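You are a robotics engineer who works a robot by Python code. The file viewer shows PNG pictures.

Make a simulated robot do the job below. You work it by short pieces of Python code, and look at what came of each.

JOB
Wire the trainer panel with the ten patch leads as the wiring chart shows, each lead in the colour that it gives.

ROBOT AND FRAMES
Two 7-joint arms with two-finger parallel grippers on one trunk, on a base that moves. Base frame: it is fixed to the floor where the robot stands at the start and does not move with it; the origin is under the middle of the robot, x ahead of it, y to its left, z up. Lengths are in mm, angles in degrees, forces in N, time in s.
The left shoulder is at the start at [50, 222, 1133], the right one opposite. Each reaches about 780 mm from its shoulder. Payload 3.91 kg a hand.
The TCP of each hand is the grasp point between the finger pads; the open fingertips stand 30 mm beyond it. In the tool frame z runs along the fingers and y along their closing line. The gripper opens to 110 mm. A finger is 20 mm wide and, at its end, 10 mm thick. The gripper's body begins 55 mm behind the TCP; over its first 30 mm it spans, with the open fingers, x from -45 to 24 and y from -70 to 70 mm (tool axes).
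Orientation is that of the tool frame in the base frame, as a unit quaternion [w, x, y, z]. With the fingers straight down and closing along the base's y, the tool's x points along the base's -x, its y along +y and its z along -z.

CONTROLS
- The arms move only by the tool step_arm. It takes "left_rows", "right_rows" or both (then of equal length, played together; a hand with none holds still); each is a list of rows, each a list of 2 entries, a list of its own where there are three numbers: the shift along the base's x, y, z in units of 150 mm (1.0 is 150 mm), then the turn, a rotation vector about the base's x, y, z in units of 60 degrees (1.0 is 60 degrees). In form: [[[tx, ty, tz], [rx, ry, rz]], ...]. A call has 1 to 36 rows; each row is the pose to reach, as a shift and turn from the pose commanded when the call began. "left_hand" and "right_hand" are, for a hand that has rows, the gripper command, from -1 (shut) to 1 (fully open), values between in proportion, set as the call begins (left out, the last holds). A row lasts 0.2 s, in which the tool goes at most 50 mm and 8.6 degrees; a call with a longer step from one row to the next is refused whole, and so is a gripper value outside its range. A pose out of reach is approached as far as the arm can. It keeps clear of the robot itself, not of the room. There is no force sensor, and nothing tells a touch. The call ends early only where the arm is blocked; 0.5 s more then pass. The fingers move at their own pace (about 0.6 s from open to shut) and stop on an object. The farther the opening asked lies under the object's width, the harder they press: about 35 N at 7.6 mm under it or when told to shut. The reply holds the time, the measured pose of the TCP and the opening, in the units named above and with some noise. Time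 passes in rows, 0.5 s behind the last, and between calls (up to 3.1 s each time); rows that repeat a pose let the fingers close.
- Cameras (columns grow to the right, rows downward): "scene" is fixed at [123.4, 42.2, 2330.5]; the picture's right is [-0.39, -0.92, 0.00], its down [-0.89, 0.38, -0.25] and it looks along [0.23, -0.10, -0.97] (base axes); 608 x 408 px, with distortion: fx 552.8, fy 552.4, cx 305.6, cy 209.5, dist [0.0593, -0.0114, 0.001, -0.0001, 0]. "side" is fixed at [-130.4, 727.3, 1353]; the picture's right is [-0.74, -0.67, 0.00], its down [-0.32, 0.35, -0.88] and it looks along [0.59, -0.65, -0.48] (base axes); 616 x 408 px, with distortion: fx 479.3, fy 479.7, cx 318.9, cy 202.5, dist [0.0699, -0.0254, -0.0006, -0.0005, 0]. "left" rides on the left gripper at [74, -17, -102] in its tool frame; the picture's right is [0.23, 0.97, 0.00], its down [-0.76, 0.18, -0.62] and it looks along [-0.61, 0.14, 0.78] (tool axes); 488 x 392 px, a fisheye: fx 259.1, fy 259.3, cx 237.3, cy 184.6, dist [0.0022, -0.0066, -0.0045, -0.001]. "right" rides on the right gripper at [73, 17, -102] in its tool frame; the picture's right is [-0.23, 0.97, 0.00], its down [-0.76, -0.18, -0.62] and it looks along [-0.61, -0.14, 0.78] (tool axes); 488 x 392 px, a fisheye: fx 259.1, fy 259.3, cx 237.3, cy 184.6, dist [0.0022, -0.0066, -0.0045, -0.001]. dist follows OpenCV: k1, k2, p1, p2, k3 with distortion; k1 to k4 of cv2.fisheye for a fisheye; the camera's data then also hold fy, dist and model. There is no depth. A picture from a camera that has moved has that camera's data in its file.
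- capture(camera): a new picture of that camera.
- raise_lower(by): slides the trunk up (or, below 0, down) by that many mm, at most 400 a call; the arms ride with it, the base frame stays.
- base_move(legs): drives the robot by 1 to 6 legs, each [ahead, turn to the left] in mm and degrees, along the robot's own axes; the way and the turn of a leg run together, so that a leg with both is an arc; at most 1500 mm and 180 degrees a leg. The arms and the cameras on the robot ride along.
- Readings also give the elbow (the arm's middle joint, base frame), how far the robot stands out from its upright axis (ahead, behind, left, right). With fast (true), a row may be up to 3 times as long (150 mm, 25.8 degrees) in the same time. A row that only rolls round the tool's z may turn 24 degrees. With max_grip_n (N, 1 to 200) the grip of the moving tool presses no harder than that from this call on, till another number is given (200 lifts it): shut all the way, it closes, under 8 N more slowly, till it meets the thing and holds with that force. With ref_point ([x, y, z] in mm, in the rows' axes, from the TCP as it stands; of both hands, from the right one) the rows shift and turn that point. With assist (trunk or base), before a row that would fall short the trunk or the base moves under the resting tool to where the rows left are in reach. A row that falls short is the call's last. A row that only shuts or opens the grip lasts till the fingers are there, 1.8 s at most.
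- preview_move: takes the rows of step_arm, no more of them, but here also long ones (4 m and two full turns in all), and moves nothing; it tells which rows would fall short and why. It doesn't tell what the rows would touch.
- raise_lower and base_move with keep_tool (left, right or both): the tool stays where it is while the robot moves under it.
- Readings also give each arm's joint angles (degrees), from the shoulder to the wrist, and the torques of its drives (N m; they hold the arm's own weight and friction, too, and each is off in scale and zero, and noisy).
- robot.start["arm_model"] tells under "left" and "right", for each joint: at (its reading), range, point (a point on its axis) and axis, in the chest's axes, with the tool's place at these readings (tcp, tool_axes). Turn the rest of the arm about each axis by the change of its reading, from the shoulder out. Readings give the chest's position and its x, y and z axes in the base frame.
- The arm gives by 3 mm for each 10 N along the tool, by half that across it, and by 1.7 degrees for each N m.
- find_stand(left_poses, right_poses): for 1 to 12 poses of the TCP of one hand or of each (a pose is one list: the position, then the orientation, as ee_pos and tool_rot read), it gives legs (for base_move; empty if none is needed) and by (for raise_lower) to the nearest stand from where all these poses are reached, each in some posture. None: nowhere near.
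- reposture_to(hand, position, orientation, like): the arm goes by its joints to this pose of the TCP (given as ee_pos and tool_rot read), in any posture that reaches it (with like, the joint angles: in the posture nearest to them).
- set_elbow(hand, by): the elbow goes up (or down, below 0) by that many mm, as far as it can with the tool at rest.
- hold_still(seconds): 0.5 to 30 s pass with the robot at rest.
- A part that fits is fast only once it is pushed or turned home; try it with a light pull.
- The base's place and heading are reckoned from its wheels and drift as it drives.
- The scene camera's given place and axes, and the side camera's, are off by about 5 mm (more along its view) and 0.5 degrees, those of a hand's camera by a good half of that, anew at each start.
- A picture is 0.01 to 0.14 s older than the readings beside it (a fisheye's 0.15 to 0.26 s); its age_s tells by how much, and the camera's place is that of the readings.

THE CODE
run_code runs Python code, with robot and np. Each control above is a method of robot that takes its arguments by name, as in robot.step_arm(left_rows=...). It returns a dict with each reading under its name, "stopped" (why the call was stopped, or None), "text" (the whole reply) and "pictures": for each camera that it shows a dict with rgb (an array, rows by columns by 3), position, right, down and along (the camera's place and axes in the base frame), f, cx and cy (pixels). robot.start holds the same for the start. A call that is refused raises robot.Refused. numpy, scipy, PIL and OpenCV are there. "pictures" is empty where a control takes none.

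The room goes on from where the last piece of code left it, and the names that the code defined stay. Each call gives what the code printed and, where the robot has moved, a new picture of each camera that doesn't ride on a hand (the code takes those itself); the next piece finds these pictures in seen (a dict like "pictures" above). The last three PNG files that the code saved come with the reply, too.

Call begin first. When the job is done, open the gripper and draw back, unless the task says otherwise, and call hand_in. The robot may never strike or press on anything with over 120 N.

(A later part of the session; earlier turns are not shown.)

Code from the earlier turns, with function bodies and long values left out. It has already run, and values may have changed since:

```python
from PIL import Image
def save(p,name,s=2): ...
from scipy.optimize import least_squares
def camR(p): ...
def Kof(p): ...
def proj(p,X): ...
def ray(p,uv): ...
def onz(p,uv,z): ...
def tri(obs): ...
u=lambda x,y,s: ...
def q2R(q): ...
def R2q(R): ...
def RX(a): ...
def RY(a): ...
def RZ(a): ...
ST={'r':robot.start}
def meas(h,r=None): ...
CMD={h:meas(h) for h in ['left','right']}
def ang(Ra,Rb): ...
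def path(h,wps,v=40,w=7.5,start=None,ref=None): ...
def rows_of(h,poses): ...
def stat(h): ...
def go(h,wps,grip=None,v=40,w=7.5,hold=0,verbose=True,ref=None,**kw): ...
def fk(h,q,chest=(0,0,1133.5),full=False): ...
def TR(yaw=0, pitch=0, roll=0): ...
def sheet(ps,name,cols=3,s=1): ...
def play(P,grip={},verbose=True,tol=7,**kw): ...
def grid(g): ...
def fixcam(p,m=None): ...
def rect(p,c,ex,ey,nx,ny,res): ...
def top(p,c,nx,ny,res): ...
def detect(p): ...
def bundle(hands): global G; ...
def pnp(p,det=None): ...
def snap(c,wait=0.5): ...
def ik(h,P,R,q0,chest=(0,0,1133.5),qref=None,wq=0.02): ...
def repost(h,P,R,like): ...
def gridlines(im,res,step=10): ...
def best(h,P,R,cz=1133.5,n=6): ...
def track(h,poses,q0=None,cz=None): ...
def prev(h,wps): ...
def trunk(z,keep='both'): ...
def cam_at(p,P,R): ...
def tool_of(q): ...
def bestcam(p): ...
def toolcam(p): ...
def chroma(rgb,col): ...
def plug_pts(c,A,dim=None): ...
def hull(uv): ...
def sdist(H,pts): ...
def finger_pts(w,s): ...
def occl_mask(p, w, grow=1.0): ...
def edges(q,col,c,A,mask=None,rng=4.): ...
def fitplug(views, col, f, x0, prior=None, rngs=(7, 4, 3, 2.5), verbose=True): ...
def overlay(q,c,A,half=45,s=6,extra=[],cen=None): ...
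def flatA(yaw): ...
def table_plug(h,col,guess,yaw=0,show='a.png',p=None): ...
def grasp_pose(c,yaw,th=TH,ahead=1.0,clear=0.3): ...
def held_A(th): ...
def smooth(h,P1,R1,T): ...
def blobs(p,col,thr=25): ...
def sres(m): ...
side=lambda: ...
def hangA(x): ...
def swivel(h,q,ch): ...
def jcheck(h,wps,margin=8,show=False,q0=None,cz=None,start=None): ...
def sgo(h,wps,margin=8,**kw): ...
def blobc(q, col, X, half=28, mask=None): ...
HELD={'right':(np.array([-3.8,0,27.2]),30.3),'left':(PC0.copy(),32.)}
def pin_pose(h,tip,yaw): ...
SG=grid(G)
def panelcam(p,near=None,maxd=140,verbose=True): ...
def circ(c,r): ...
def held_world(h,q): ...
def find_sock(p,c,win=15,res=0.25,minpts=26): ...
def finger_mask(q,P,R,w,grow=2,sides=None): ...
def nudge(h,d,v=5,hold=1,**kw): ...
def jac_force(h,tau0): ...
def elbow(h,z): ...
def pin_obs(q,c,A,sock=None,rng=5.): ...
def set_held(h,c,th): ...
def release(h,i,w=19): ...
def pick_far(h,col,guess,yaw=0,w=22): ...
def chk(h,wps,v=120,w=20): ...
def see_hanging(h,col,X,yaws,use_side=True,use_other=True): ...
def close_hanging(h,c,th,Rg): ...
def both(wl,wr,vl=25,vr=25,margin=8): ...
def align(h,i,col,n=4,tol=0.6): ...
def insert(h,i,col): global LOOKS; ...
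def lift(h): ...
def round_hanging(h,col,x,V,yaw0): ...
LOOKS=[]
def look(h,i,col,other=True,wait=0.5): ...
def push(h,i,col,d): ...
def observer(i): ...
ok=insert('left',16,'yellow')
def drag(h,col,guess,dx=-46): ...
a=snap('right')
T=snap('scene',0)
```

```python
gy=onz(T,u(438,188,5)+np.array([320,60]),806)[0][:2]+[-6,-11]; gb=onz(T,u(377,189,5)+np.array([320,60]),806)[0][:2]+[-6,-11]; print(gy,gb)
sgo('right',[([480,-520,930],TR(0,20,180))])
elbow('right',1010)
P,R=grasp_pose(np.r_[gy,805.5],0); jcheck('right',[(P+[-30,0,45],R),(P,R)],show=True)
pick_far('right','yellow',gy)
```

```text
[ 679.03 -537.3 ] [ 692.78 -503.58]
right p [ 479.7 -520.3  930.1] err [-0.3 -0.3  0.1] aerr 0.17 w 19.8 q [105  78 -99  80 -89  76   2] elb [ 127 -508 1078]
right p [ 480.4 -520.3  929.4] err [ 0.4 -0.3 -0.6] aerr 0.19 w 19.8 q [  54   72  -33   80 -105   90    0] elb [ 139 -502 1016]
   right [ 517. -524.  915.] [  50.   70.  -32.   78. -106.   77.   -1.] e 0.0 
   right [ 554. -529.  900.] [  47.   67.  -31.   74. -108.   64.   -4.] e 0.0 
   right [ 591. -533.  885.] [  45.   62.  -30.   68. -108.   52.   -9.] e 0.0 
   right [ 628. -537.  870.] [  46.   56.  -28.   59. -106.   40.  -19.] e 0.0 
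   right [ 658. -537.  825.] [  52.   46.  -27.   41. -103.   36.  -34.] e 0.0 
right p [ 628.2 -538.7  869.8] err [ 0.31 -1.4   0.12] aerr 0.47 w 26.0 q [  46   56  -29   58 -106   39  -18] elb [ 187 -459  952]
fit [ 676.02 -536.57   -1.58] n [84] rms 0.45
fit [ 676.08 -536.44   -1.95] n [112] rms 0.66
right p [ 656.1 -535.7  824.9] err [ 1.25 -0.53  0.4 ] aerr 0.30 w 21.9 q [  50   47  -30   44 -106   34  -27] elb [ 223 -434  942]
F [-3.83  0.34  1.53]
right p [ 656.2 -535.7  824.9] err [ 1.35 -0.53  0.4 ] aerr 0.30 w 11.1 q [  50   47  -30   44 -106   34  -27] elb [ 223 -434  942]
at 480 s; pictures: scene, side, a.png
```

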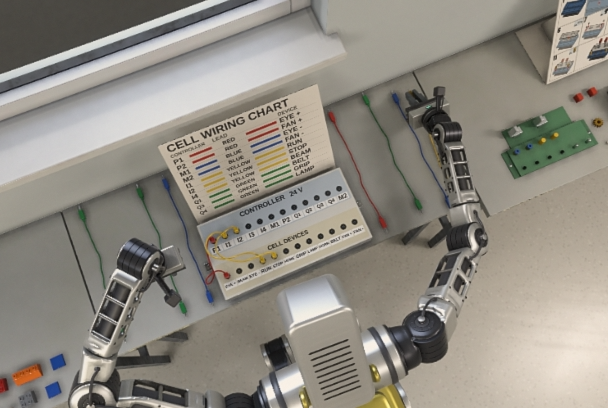

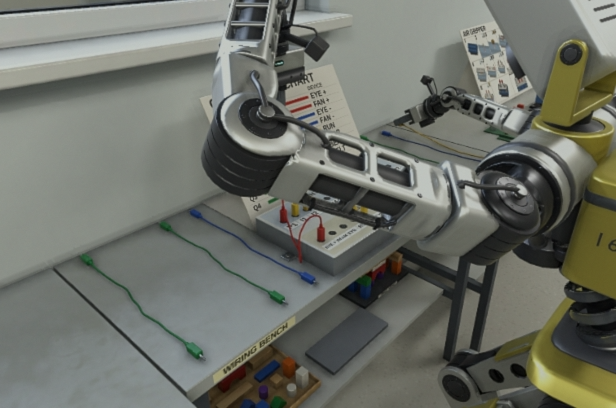

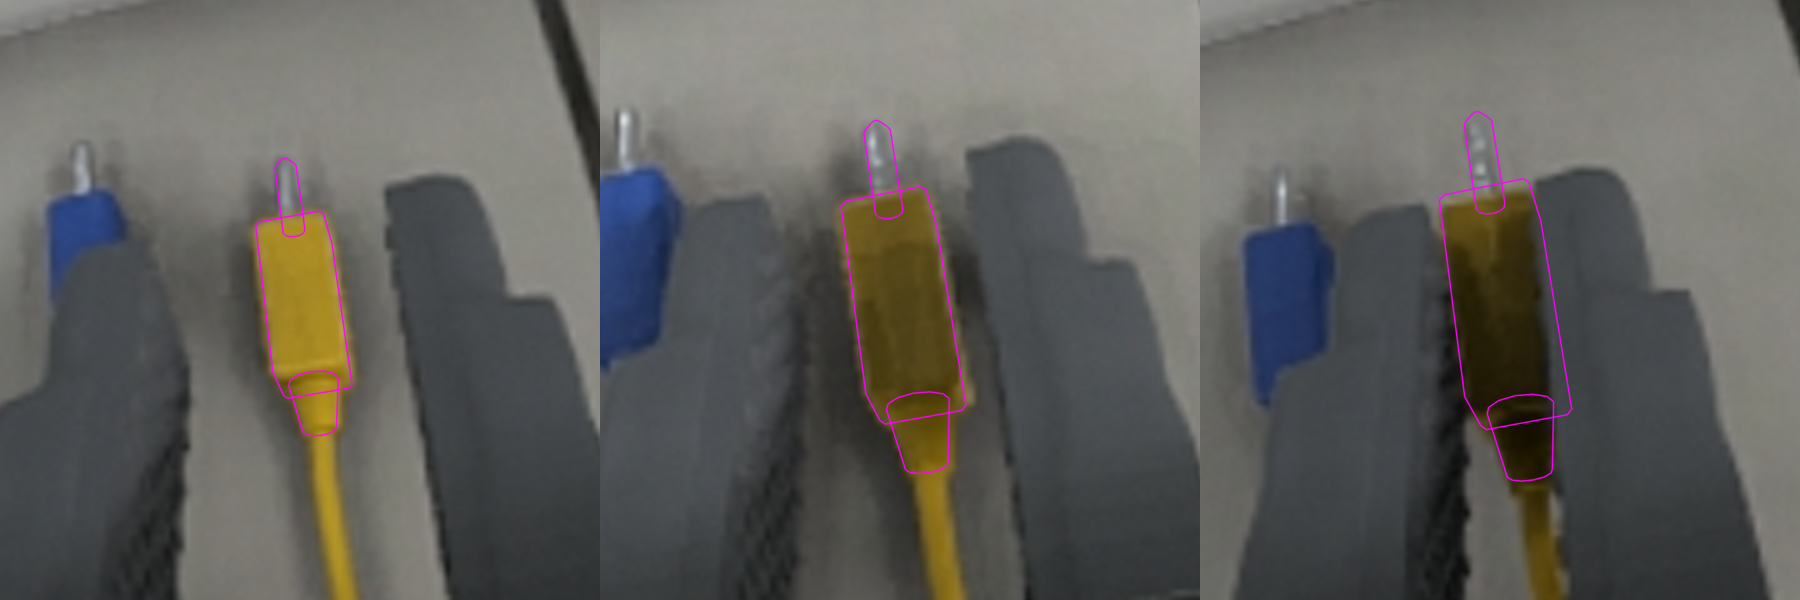

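```python
def lift(h,y=None):
    y=CMD[h][0][1] if y is None else y; x0=min(635,CMD[h][0][0]-15)
    sgo(h,[([x0,y,975],TR(0,55,180))],v=25,verbose=False)
    trunk(1226)
    sgo(h,[([520,y,1090],TR(0,40,180))],v=25,verbose=False)
    elbow(h,1285)
    sgo(h,[([450,y,1185],TR(0,25,180)),([450,np.sign(y)*min(abs(y),370),1190],TR(0,15,180))],v=20)
def present_right(y=-150,z=1275):
    sgo('right',[([440,-350,1200],TR(130,5,0)),([440,-330,z-5],TR(95,24,0))],w=5,v=20,verbose=False)
    w=([440,y,z],TR(95,25,0)); assert jcheck('right',[w])[0]
    play({'right':smooth('right',*w,3.2)})
    elbow('left',1260)
    sgo('left',[([380,100,1110],TR(0,15,0)),([350,y+60,z-215],TR(0,28,0))],grip=70)
    return np.array([430,y+54,z-294.])
lift('right'); X=present_right()
x,V=see_hanging('left','yellow',X,(-40,-5),use_side=False)
```

```text
trunk [-0.1, 0.0, 1225.4] None
left p [ 400.   249.8 1110.8] err [ 1.  -0.8 -1.5] aerr 0.00 w 18.9 q [ 107   59  -96  112  -79   95 -127] elb [ 211  465 1273]
right p [ 630.7 -534.8  973.3] err [-1.16  0.12 -1.7 ] aerr 0.41 w 11.1 q [  45   50  -29   51 -105   36  -24] elb [ 201 -450 1097]
right p [ 519.8 -534.5 1091.1] err [-0.2   0.42  1.1 ] aerr 0.42 w 11.1 q [ 136   78 -143   82  -79   43   -2] elb [ 111 -509 1268]
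right p [ 450.  -371.2 1193.6] err [ 0.  -1.2  3.6] aerr 0.13 w 11.1 q [ 135   68 -118   99  -79   89   28] elb [ 148 -490 1309]
right p [ 440.6 -150.4 1276.4] err [ 0.6 -0.4  1.4] aerr 0.53 w 11.1 q [ 137   40 -116   87  -37   84  126] elb [ 220 -401 1393]
left p [ 400.1  250.8 1112.2] err [0.1 1.  1.4] aerr 0.00 w 18.9 q [ 103   60  -92  113  -80   96 -126] elb [ 212  467 1267]
left p [ 348.4  -90.3 1061.5] err [-1.6 -0.3  1.5] aerr 0.42 w 69.4 q [ 101   -4  -98  108 -108   89  -67] elb [ 341  181 1286]
tri [427.74 -97.05 983.67] [0.9, 0.9]
hang [427.46 -96.99 982.23  -0.63   0.48   5.85] 70 0.19753077838891056
at 511 s; pictures: scene, side, a.png
```

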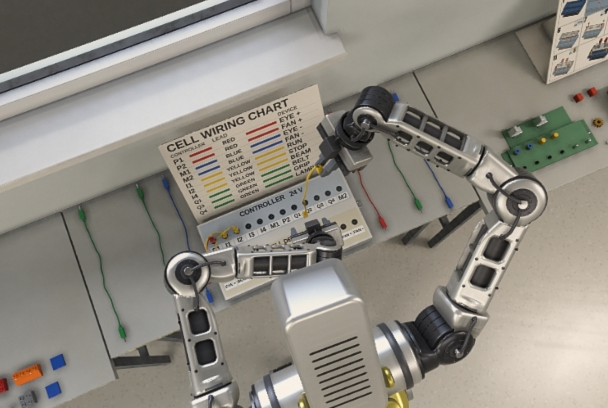

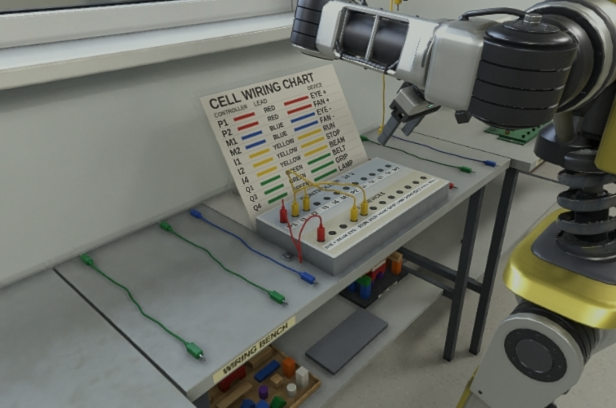

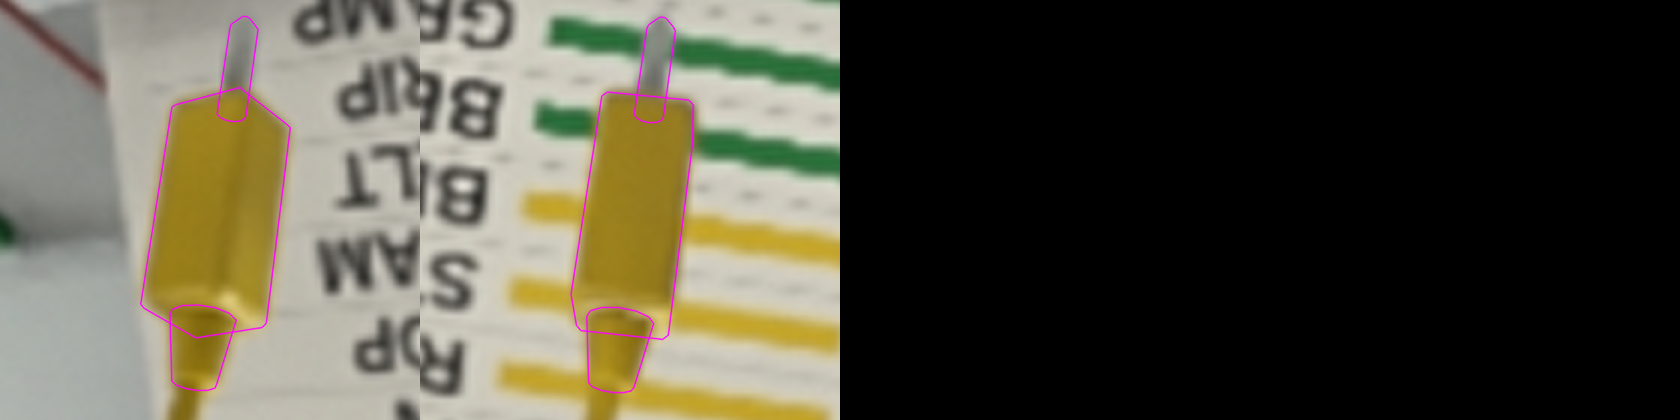

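```python
c,th,Rg=round_hanging('left','yellow',x,V,0); close_hanging('left',c,th,Rg)
Pl,Rl=pin_pose('left',SG[13]+[-5,-15,115],0); Rl2=TR(0,27,0); P,R=pin_pose('right',SG[4]+[0,0,50],90)
sgo('right',[([480,-150,1200],TR(92,28,0))],v=20,verbose=False)
both([([385,-30,1020],Rl2),(Pl+[10,0,0],Rl2)],[([495,-130,1080],R),([492,-70,980],R),(P,R)],20,20)
P,R=pin_pose('right',SG[4]+[0,0,5],90); sgo('right',[(P,R)],v=10)
LOOKS=[]; d,A,V=look('right',4,'yellow'); sheet([v[0] for v in V],'b.png',2,1.6)
```

```text
fit [427.36 -96.92 982.09  -0.86   0.28   1.83] n [103] rms 0.43
yaw 5.854713850595573 plug in tool [-2.68 -0.94 25.8 ] th 32.17165438190138
left p [ 409.8  -97.6 1003.3] err [-0.12  1.77 -0.64] aerr 0.41 w 10.7 q [  92   -7 -104   94 -119   86  -69] elb [ 345  167 1236]
left p [ 372.2   99.  1008.4] err [ 0.27  1.14 -0.57] aerr 0.24 w 10.7 q [  97   35 -109  133 -123   80  -76] elb [ 307  376 1254]
right p [487.8  -9.2 944.5] err [-1.1  -1.8   0.54] aerr 0.49 w 11.1 q [  96   20 -124   82  -48   35  126] elb [ 334 -306 1248]
right p [489.5  -8.1 899.6] err [ 0.6  -0.7   0.64] aerr 0.36 w 11.1 q [  90   18 -125   77  -49   33  122] elb [ 338 -299 1220]
tip [-0.07 -1.16  7.28] x [ 0.02  0.05 -1.82] s [3, 11] pin [47, 32] rms 0.13
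at 523 s; pictures: scene, side, a.png, b.png
```

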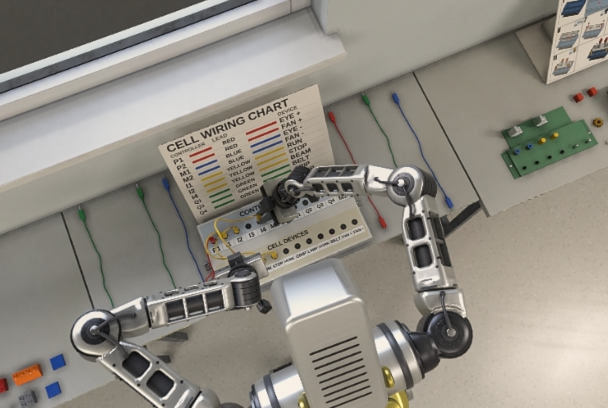

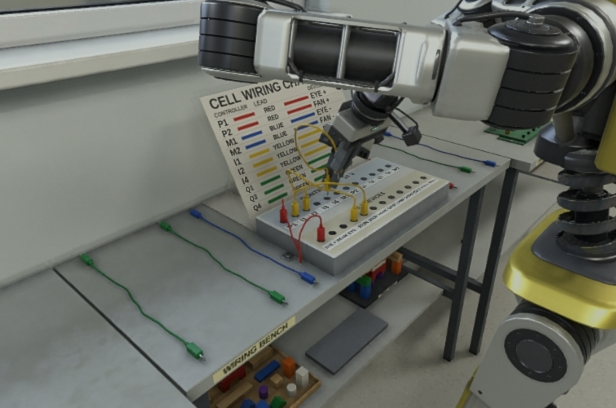

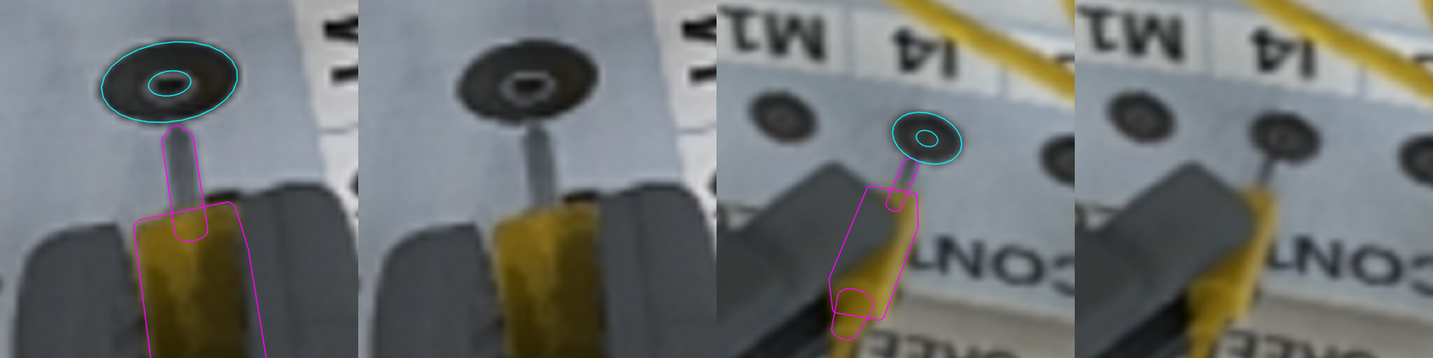

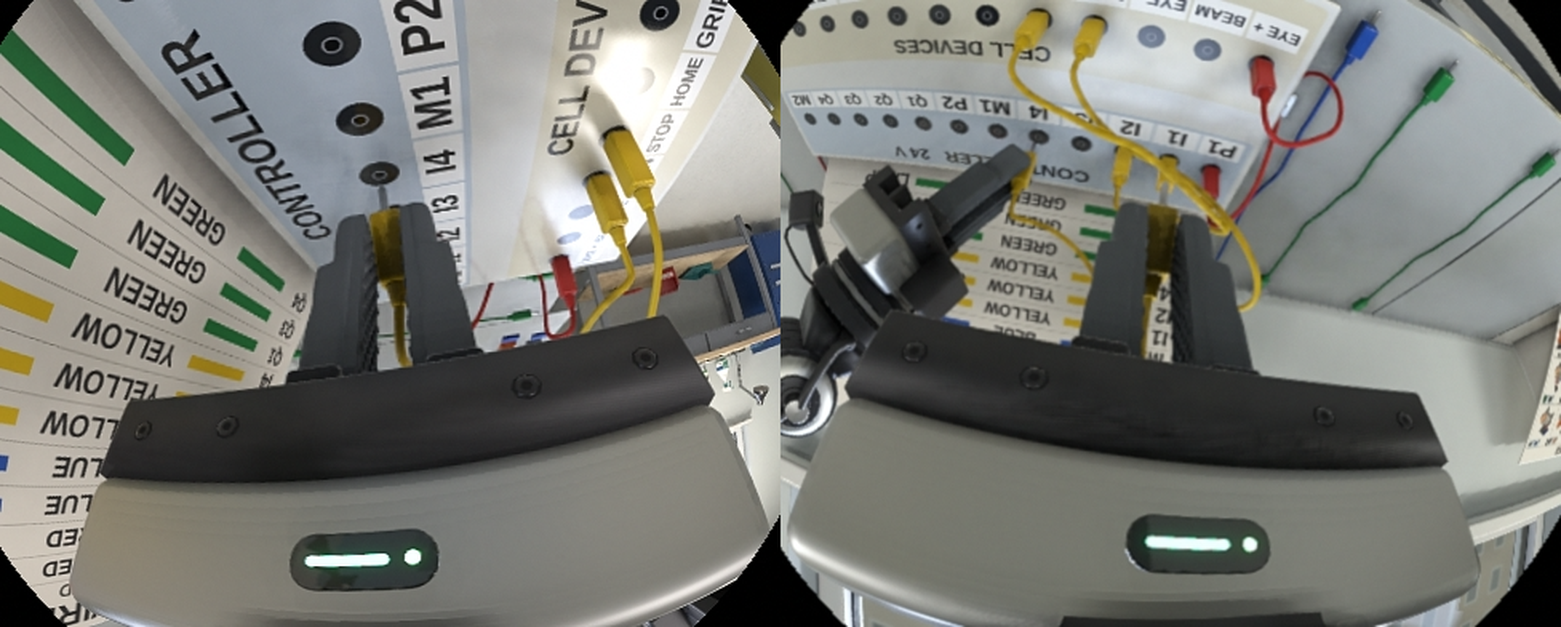

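```python
ok=insert('right',4,'yellow')
if ok:
    release('right',4,22)
    P,R=np.array([470,-60,955.]),TR(110,25,0); sgo('right',[(P,R)],grip=40); go('right',[(P,R)],grip=100,verbose=False)
    P,R=pin_pose('left',SG[13]+[0,0,5],0)
    sgo('left',[(P+[-12,0,70],R),(P+[-3,0,25],R,12),(P,R,10)],v=20,margin=4)
    LOOKS=[]; d,A,V=look('left',13,'yellow'); sheet([v[0] for v in V],'b.png',2,1.6)
```

```text
tip [-0.05 -1.05  7.48] x [ 0.   -0.02  0.05] s [3, 11] pin [44, 30] rms 0.11
tip [ 0.32 -0.02  3.45] x [-0.11  0.03 -0.07] s [4, 10] pin [49, 32] rms 0.11
tip [ 0.33  0.15 -4.41] x [-0.   -0.08  0.01] s [4] pin [None] rms 0.14
tip [  0.45   0.21 -13.67] x [ 0.05 -0.07  0.02] s [4] pin [None] rms 0.18
tip [  0.46   0.08 -13.57] x [ 0.01 -0.07  0.01] s [4] pin [None] rms 0.17
cmd/lag/F -6/1.6/4N -11/2.5/7N -15/4.3/9N -18/4.5/8N -20/6.5/10N -22/7.9/15N -14/0.5/1N -12/-1.1/-2N -18/4.8/8N -14/1.0/4N
SEATED
right p [488.6 -36.8 924.6] err [-0.33  0.07  2.57] aerr 0.26 w 21.8 q [  93   24 -125   81  -48   35  121] elb [ 328 -326 1237]
right p [469.4 -59.1 956.6] err [-0.6  0.9  1.6] aerr 0.24 w 39.6 q [  98   24 -123   82  -50   51  108] elb [ 328 -327 1258]
left p [366.8 113.6 899.9] err [-0.13  0.74  0.93] aerr 0.41 w 10.7 q [  82   33 -122  127 -151   77  -67] elb [ 305  369 1187]
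tip [-0.87 -0.28  5.04] x [-0.25  0.14  0.56] s [4, 3] pin [53, 84] rms 0.15
at 540 s; pictures: scene, side, a.png, b.png
```

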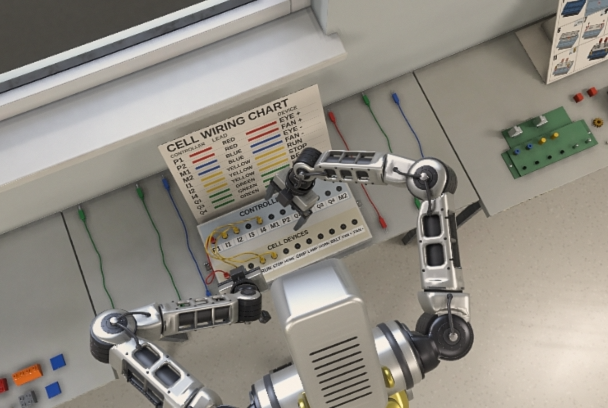

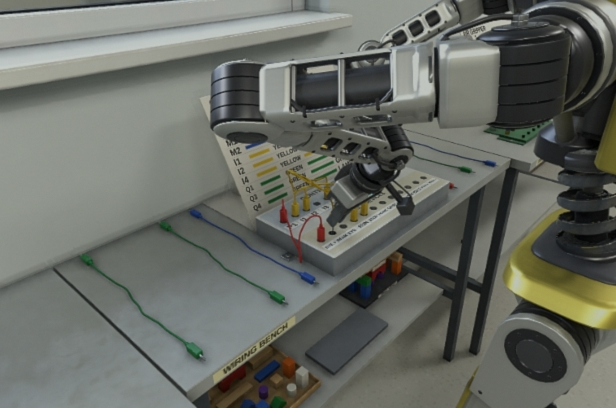

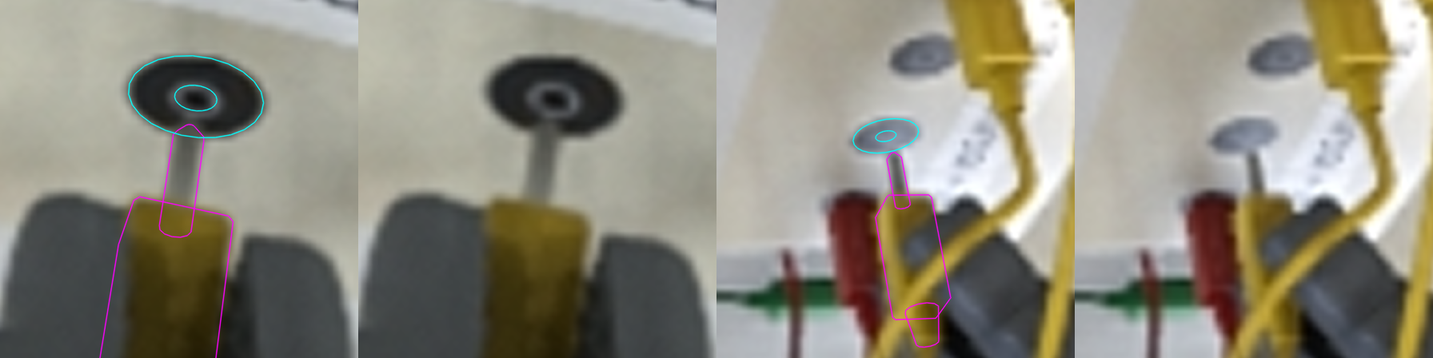

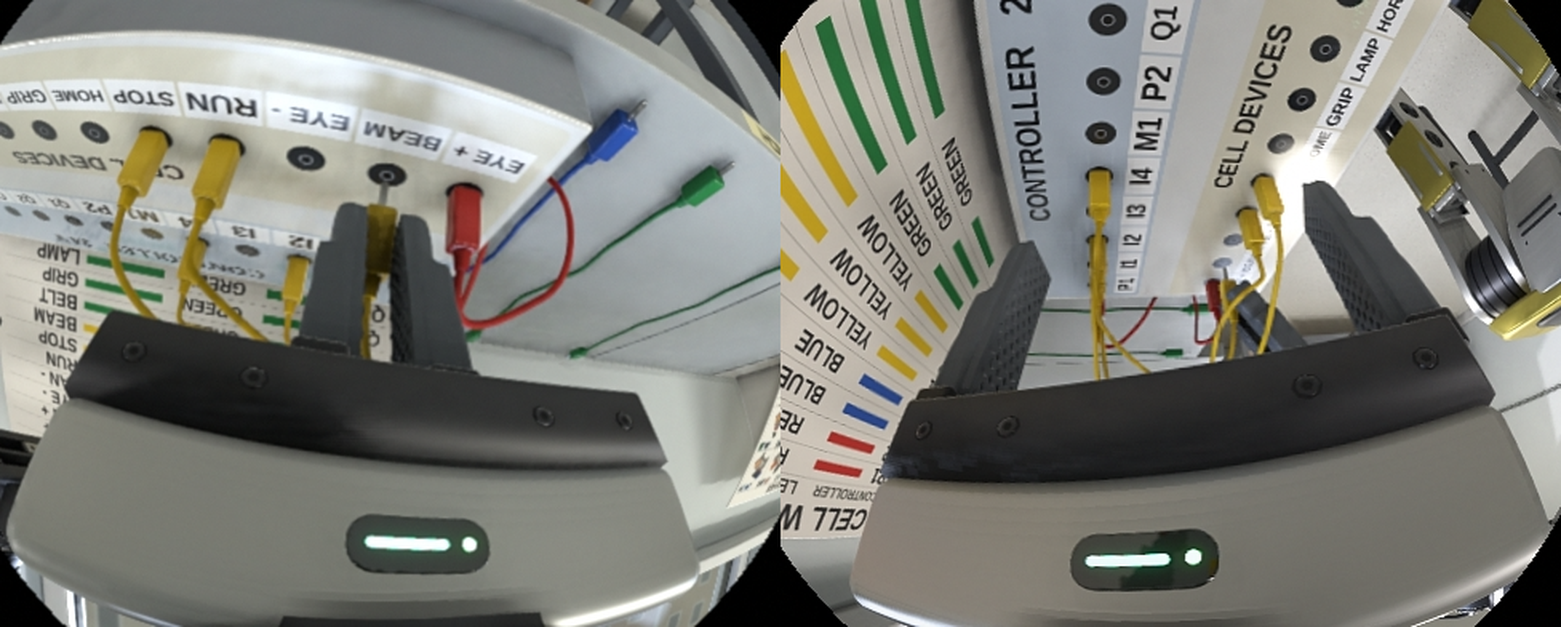

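```python
ok=insert('left',13,'yellow')
if ok:
    release('left',13,18)
    P=CMD['left'][0]
    sgo('left',[([340,P[1],1000],TR(0,20,0)),([360,P[1]+40,1080],TR(0,10,0)),([400,250,1090],TR(0,5,0))],margin=3)
    a=snap('right'); sheet([a],'b.png',1,2)
```

```text
tip [-0.9  -0.21  5.  ] x [0.06 0.01 0.03] s [4, 3] pin [48, 87] rms 0.17
tip [-0.62  0.28  3.6 ] x [ 0.06 -0.01 -0.16] s [4, 3] pin [53, 81] rms 0.16
tip [-0.62  0.12  3.67] x [-0.06  0.01  0.02] s [4, 3] pin [53, 74] rms 0.16
tip [ 0.29 -0.23  3.7 ] x [-0.02  0.01  0.06] s [4, 3] pin [55, 81] rms 0.15
tip [-0.28  0.23 -6.28] x [0.32 0.07 0.04] s [4] pin [None] rms 0.18
tip [ -0.33   0.34 -13.35] x [0.25 0.09 0.03] s [3] pin [None] rms 0.16
tip [ -0.41   0.41 -13.4 ] x [0.32 0.13 0.03] s [3] pin [None] rms 0.19
cmd/lag/F -6/-0.1/2N -11/3.7/7N -15/1.8/9N -18/3.7/12N -20/5.6/16N -22/7.1/20N -14/-0.2/4N -12/-1.7/-4N -18/4.0/9N -14/0.3/3N
SEATED
left p [336.  113.4 923.3] err [-2.    0.64 -0.97] aerr 0.27 w 17.8 q [  82   34 -121  135 -151   84  -65] elb [ 301  373 1186]
left p [ 396.6  252.3 1090.3] err [-3.4  2.3  0.3] aerr 0.27 w 17.8 q [ 106   62  -99  118  -85   88 -125] elb [ 203  480 1270]
at 558 s; pictures: scene, side, a.png, b.png
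```

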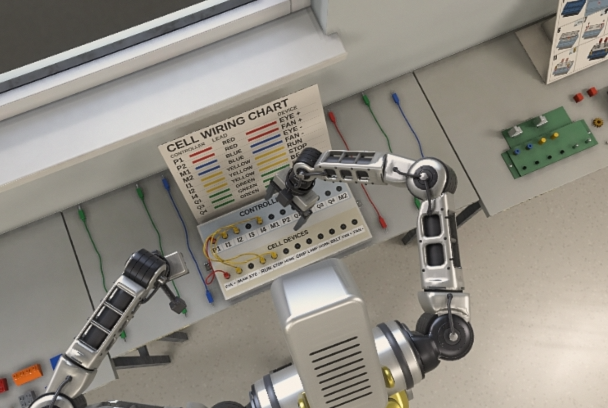

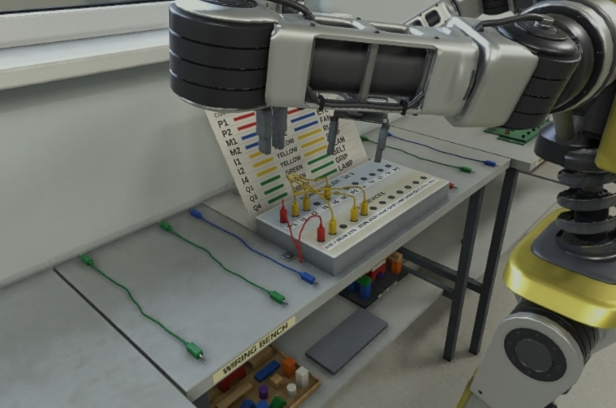

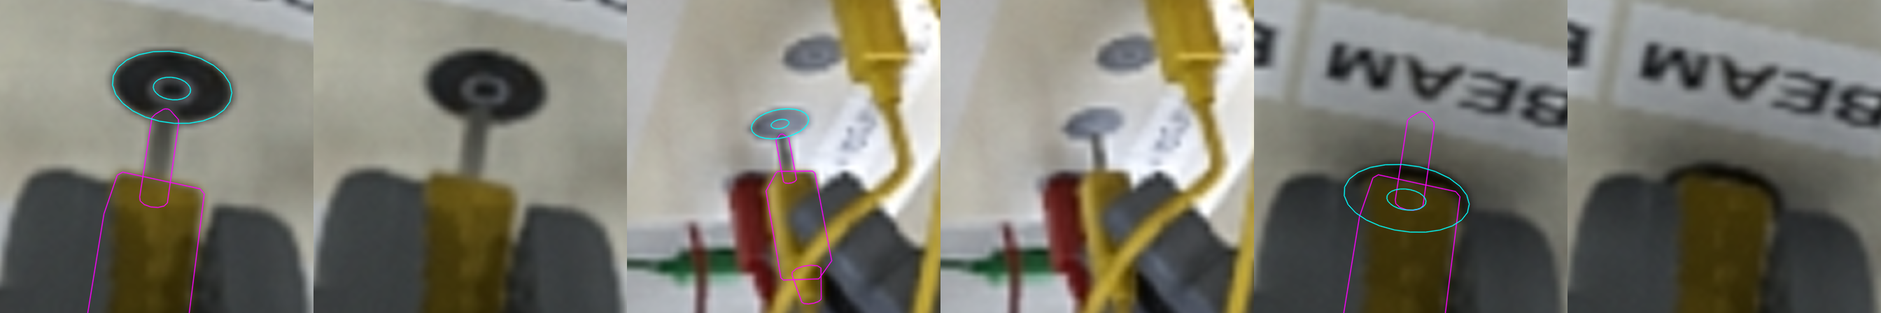

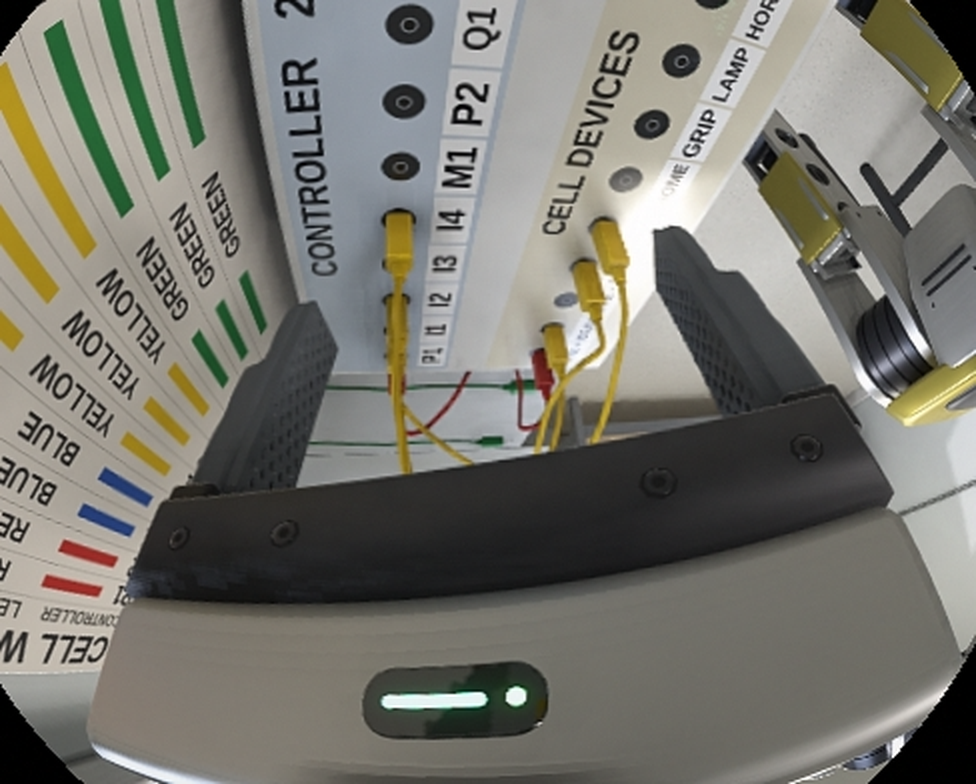

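```python
def to_pick_right(y):
    sgo('right',[([460,-220,1010],TR(130,10,0)),([480,max(y,-480),970],TR(0,15,180))],grip=26,verbose=False)
    trunk(1060); elbow('right',1030)
to_pick_right(-503)
pick_far('right','blue',gb+[-3,0]); Image.open('a.png').resize((1260,420)).save('b.png')
lift('right'); X=present_right()
x,V=see_hanging('left','blue',X,(-40,-5),use_side=False)
```

```text
trunk [-1.4, -0.1, 1056.3] None
left p [ 396.6  251.8 1090.8] err [-3.4  1.8  0.8] aerr 0.26 w 17.8 q [ 125   54  -92  102  -67  108 -129] elb [ 208  452 1166]
right p [ 480.7 -481.   972.3] err [ 0.7 -1.   2.3] aerr 0.49 w 25.7 q [ 123   72 -115   80  -83   84    7] elb [ 146 -498 1110]
right p [ 480.9 -481.   971.8] err [ 0.2  0.  -0.5] aerr 0.11 w 25.7 q [  78   69  -52   80 -101  100    6] elb [ 171 -494 1034]
right p [ 636.5 -504.5  867.9] err [-2.14 -0.92 -1.78] aerr 0.39 w 25.7 q [  55   60  -49   64 -106   33   -4] elb [ 191 -474  969]
fit [ 688.31 -502.4    -1.09] n [84] rms 0.28
fit [ 689.28 -502.58   -1.16] n [111] rms 0.47
right p [ 668.  -500.9  825. ] err [ 0.91  0.54 -0.79] aerr 0.40 w 21.9 q [  56   51  -49   50 -104   29  -13] elb [ 222 -442  949]
F [-3.05  0.57  1.36]
right p [ 668.  -500.9  825. ] err [ 0.91  0.54 -0.79] aerr 0.40 w 10.9 q [  56   51  -49   50 -104   29  -13] elb [ 222 -442  949]
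trunk [1.0, 0.3, 1226.6] None
left p [ 398.4  252.4 1089.5] err [ 1.8  0.6 -1.3] aerr 0.16 w 17.8 q [ 109   62 -102  118  -84   87 -125] elb [ 202  477 1272]
right p [ 636.7 -501.   972.7] err [ 1.7   0.28 -2.3 ] aerr 0.12 w 10.9 q [  51   56  -52   57 -102   28   -9] elb [ 197 -464 1126]
right p [ 518.9 -500.8 1093.1] err [-1.1   0.48  3.1 ] aerr 0.40 w 10.9 q [ 137   78 -144   89  -88   43    9] elb [ 112 -511 1267]
right p [ 448.  -368.9 1191.7] err [-2.   1.1  1.7] aerr 0.26 w 10.9 q [ 139   67 -123  100  -78   88   29] elb [ 144 -489 1316]
right p [ 439.4 -148.7 1276.3] err [-0.6  1.3  1.3] aerr 0.45 w 10.9 q [ 138   39 -118   85  -34   84  125] elb [ 221 -395 1396]
left p [ 398.1  251.2 1089.4] err [-0.3 -1.2 -0.1] aerr 0.16 w 17.8 q [ 102   62  -93  118  -86   91 -125] elb [ 202  476 1258]
left p [ 350.3  -90.7 1058.6] err [ 0.3 -0.7 -1.4] aerr 0.50 w 69.7 q [ 102   -4  -98  107 -107   89  -67] elb [ 339  182 1283]
tri [428.66 -95.79 983.56] [0.1, 0.1]
hang [428.97 -95.92 982.15  -0.95   0.16  -4.01] 98 0.1804880229482884
at 604 s; pictures: scene, side, b.png, a.png
```

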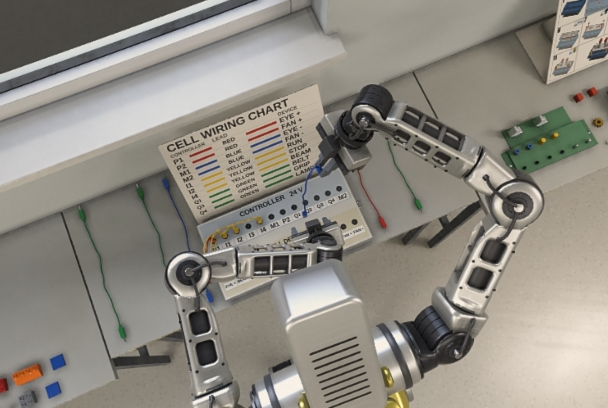

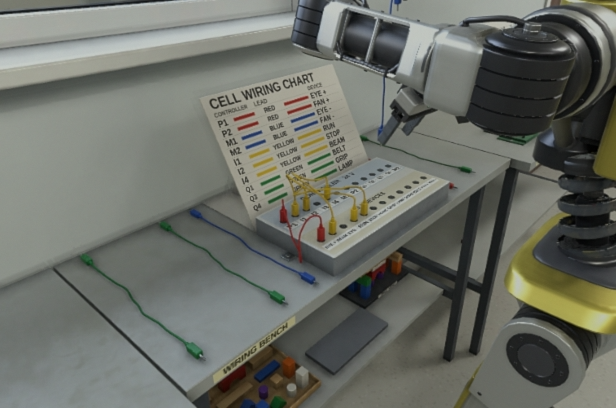

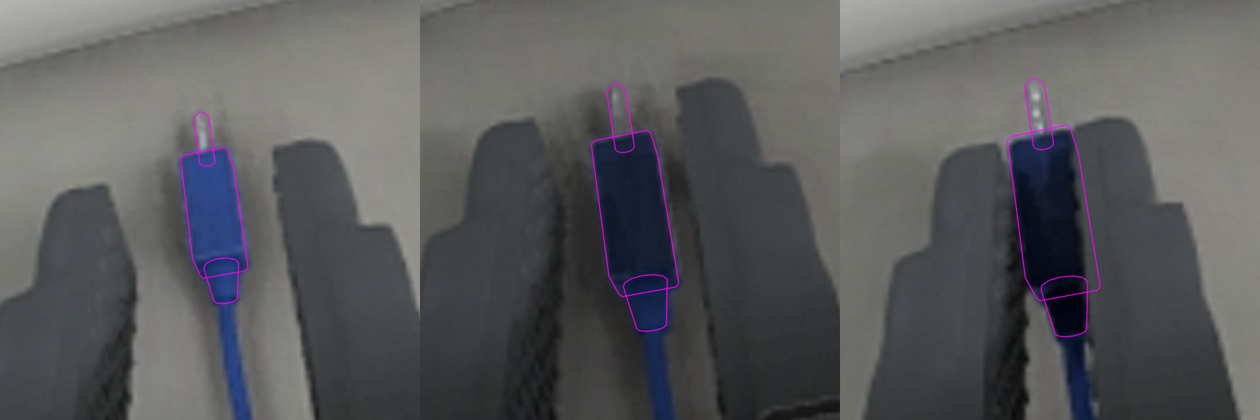

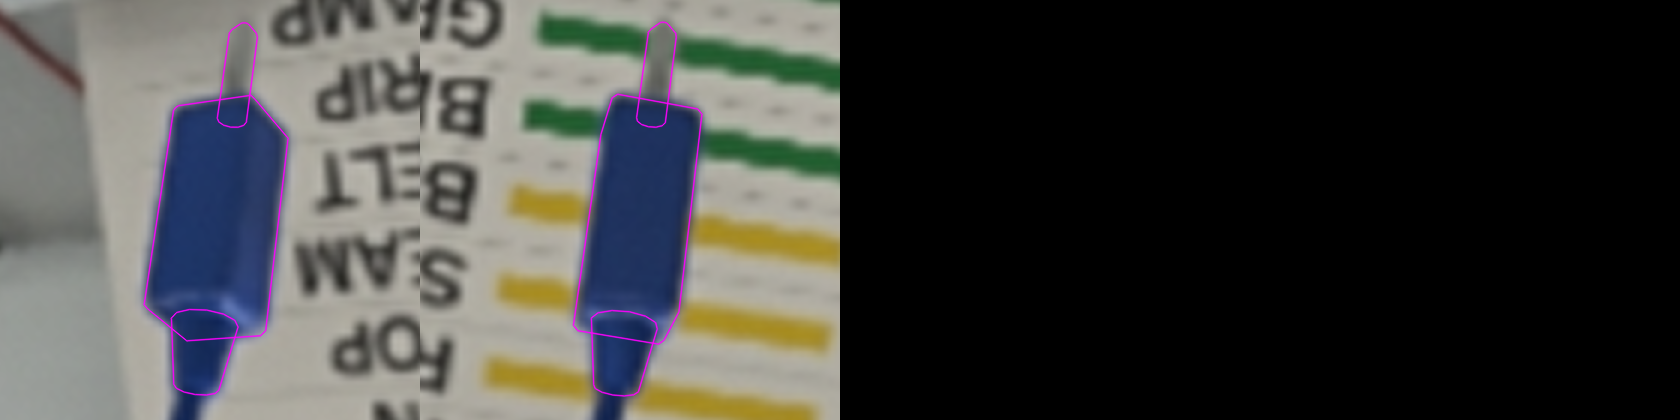

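```python
c,th,Rg=round_hanging('left','blue',x,V,0); close_hanging('left',c,th,Rg)
Pl,Rl=pin_pose('left',SG[14]+[-5,-15,115],0); Rl2=TR(0,27,0); P,R=pin_pose('right',SG[5]+[0,0,50],90)
sgo('right',[([480,-150,1200],TR(92,28,0))],v=20,verbose=False)
both([([385,-30,1020],Rl2),(Pl+[5,0,0],Rl2)],[([495,-135,1080],R),([492,-90,980],R),(P,R)],20,20)
P,R=pin_pose('right',SG[5]+[0,0,5],90); sgo('right',[(P,R)],v=10)
LOOKS=[]; d,A,V=look('right',5,'blue'); sheet([v[0] for v in V],'b.png',2,1.6)
```

```text
fit [428.24 -95.46 982.3   -0.69   0.3   -2.69] n [118] rms 0.25
yaw -4.005805862100175 plug in tool [-3.61 -0.59 27.6 ] th 32.34815982077477
left p [ 411.5  -92.7 1002.4] err [-0.51 -0.02 -0.16] aerr 0.22 w 10.6 q [  95   -3 -105  100 -120   80  -75] elb [ 346  188 1240]
left p [ 367.9   62.2 1008.6] err [ 0.84 -1.65 -0.32] aerr 0.22 w 10.6 q [  98   26 -107  130 -120   82  -72] elb [ 319  337 1256]
right p [488.8 -40.6 944.8] err [-0.3   0.8   0.84] aerr 0.28 w 10.9 q [  99   24 -127   84  -44   36  121] elb [ 329 -329 1256]
right p [489.1 -41.9 900.3] err [ 0.   -0.5   1.34] aerr 0.28 w 10.9 q [  93   22 -127   80  -45   34  118] elb [ 332 -321 1223]
tip [-0.38 -0.43  7.54] x [-0.02  0.04 -1.28] s [3, 11] pin [27, 34] rms 0.14
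at 615 s; pictures: scene, side, a.png, b.png
```

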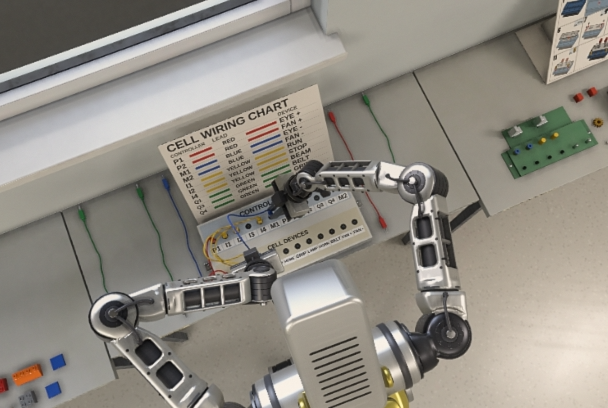

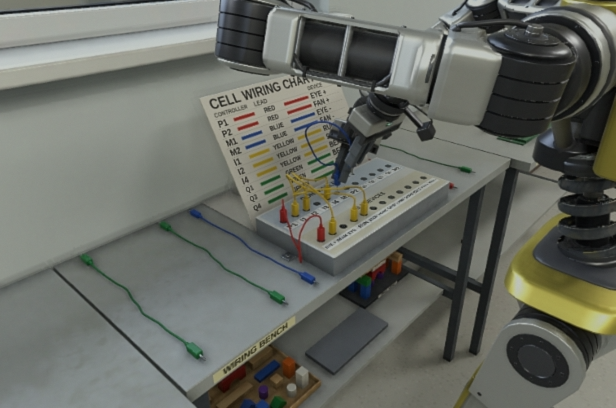

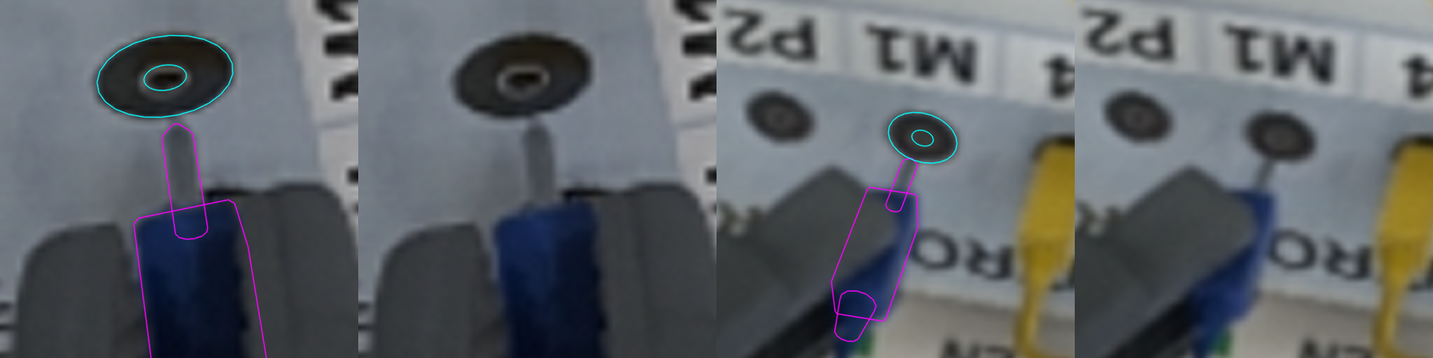

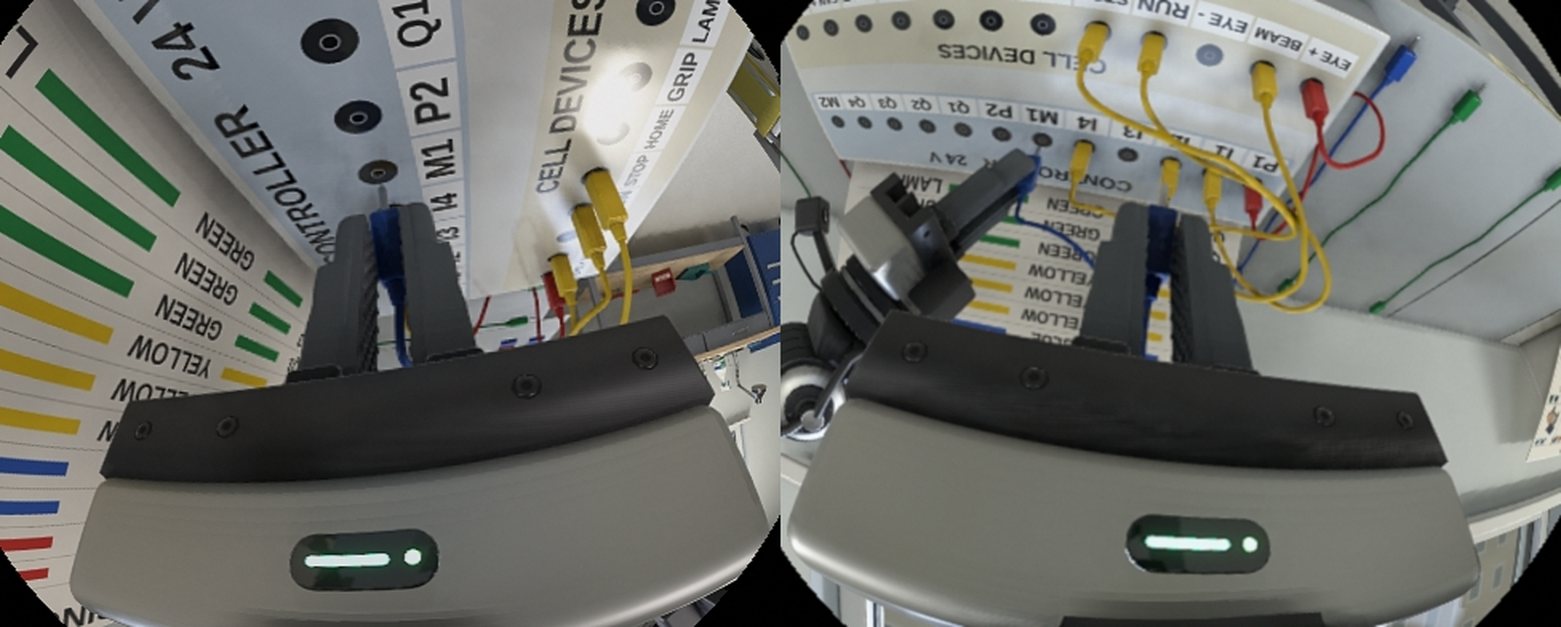

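```python
ok=insert('right',5,'blue')
if ok:
    release('right',5,22)
    P,R=np.array([478,-85,975.]),TR(115,22,0); sgo('right',[(P,R)],grip=40); go('right',[(P,R)],grip=100,verbose=False)
    P,R=pin_pose('left',SG[14]+[0,0,5],0)
    sgo('left',[(P+[-22,0,70],R),(P+[-15,0,25],R,12),(P+[-3,0,8],R,8),(P,R,8)],v=20,margin=4)
    LOOKS=[]; d,A,V=look('left',14,'blue'); sheet([v[0] for v in V],'b.png',2,1.6)
```

```text
tip [-0.46 -0.32  7.5 ] x [ 0.   -0.01 -0.02] s [3, 11] pin [31, 37] rms 0.12
tip [-0.06  0.01  4.01] x [ 0.    0.01 -0.04] s [3, 11] pin [43, 32] rms 0.12
tip [ 0.32 -0.04 -5.63] x [ 0.14 -0.09  0.07] s [4] pin [None] rms 0.17
tip [  0.43   0.06 -13.52] x [-0.01 -0.11  0.01] s [5] pin [None] rms 0.21
tip [  0.42  -0.06 -13.42] x [ 0.04 -0.1   0.04] s [3] pin [None] rms 0.17
cmd/lag/F -6/0.7/4N -11/1.7/5N -15/3.4/8N -18/4.2/9N -20/6.1/12N -22/7.6/13N -14/0.2/2N -12/-1.4/-1N -18/4.5/8N -14/0.7/4N
SEATED
right p [488.8 -71.8 923.3] err [-0.53 -0.56  1.86] aerr 0.41 w 21.7 q [  96   28 -127   83  -44   37  116] elb [ 322 -347 1238]
right p [477.5 -84.2 977.7] err [-0.5  0.8  2.7] aerr 0.45 w 39.8 q [ 104   25 -125   82  -48   57  102] elb [ 323 -328 1276]
left p [367.   77.9 899. ] err [-0.06 -0.95  0.08] aerr 0.14 w 10.6 q [  84   25 -122  125 -147   78  -63] elb [ 325  333 1187]
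tip [-0.41 -1.58  4.77] x [-0.62  0.09  0.51] s [3, 2] pin [45, 79] rms 0.12
at 633 s; pictures: scene, side, a.png, b.png
```

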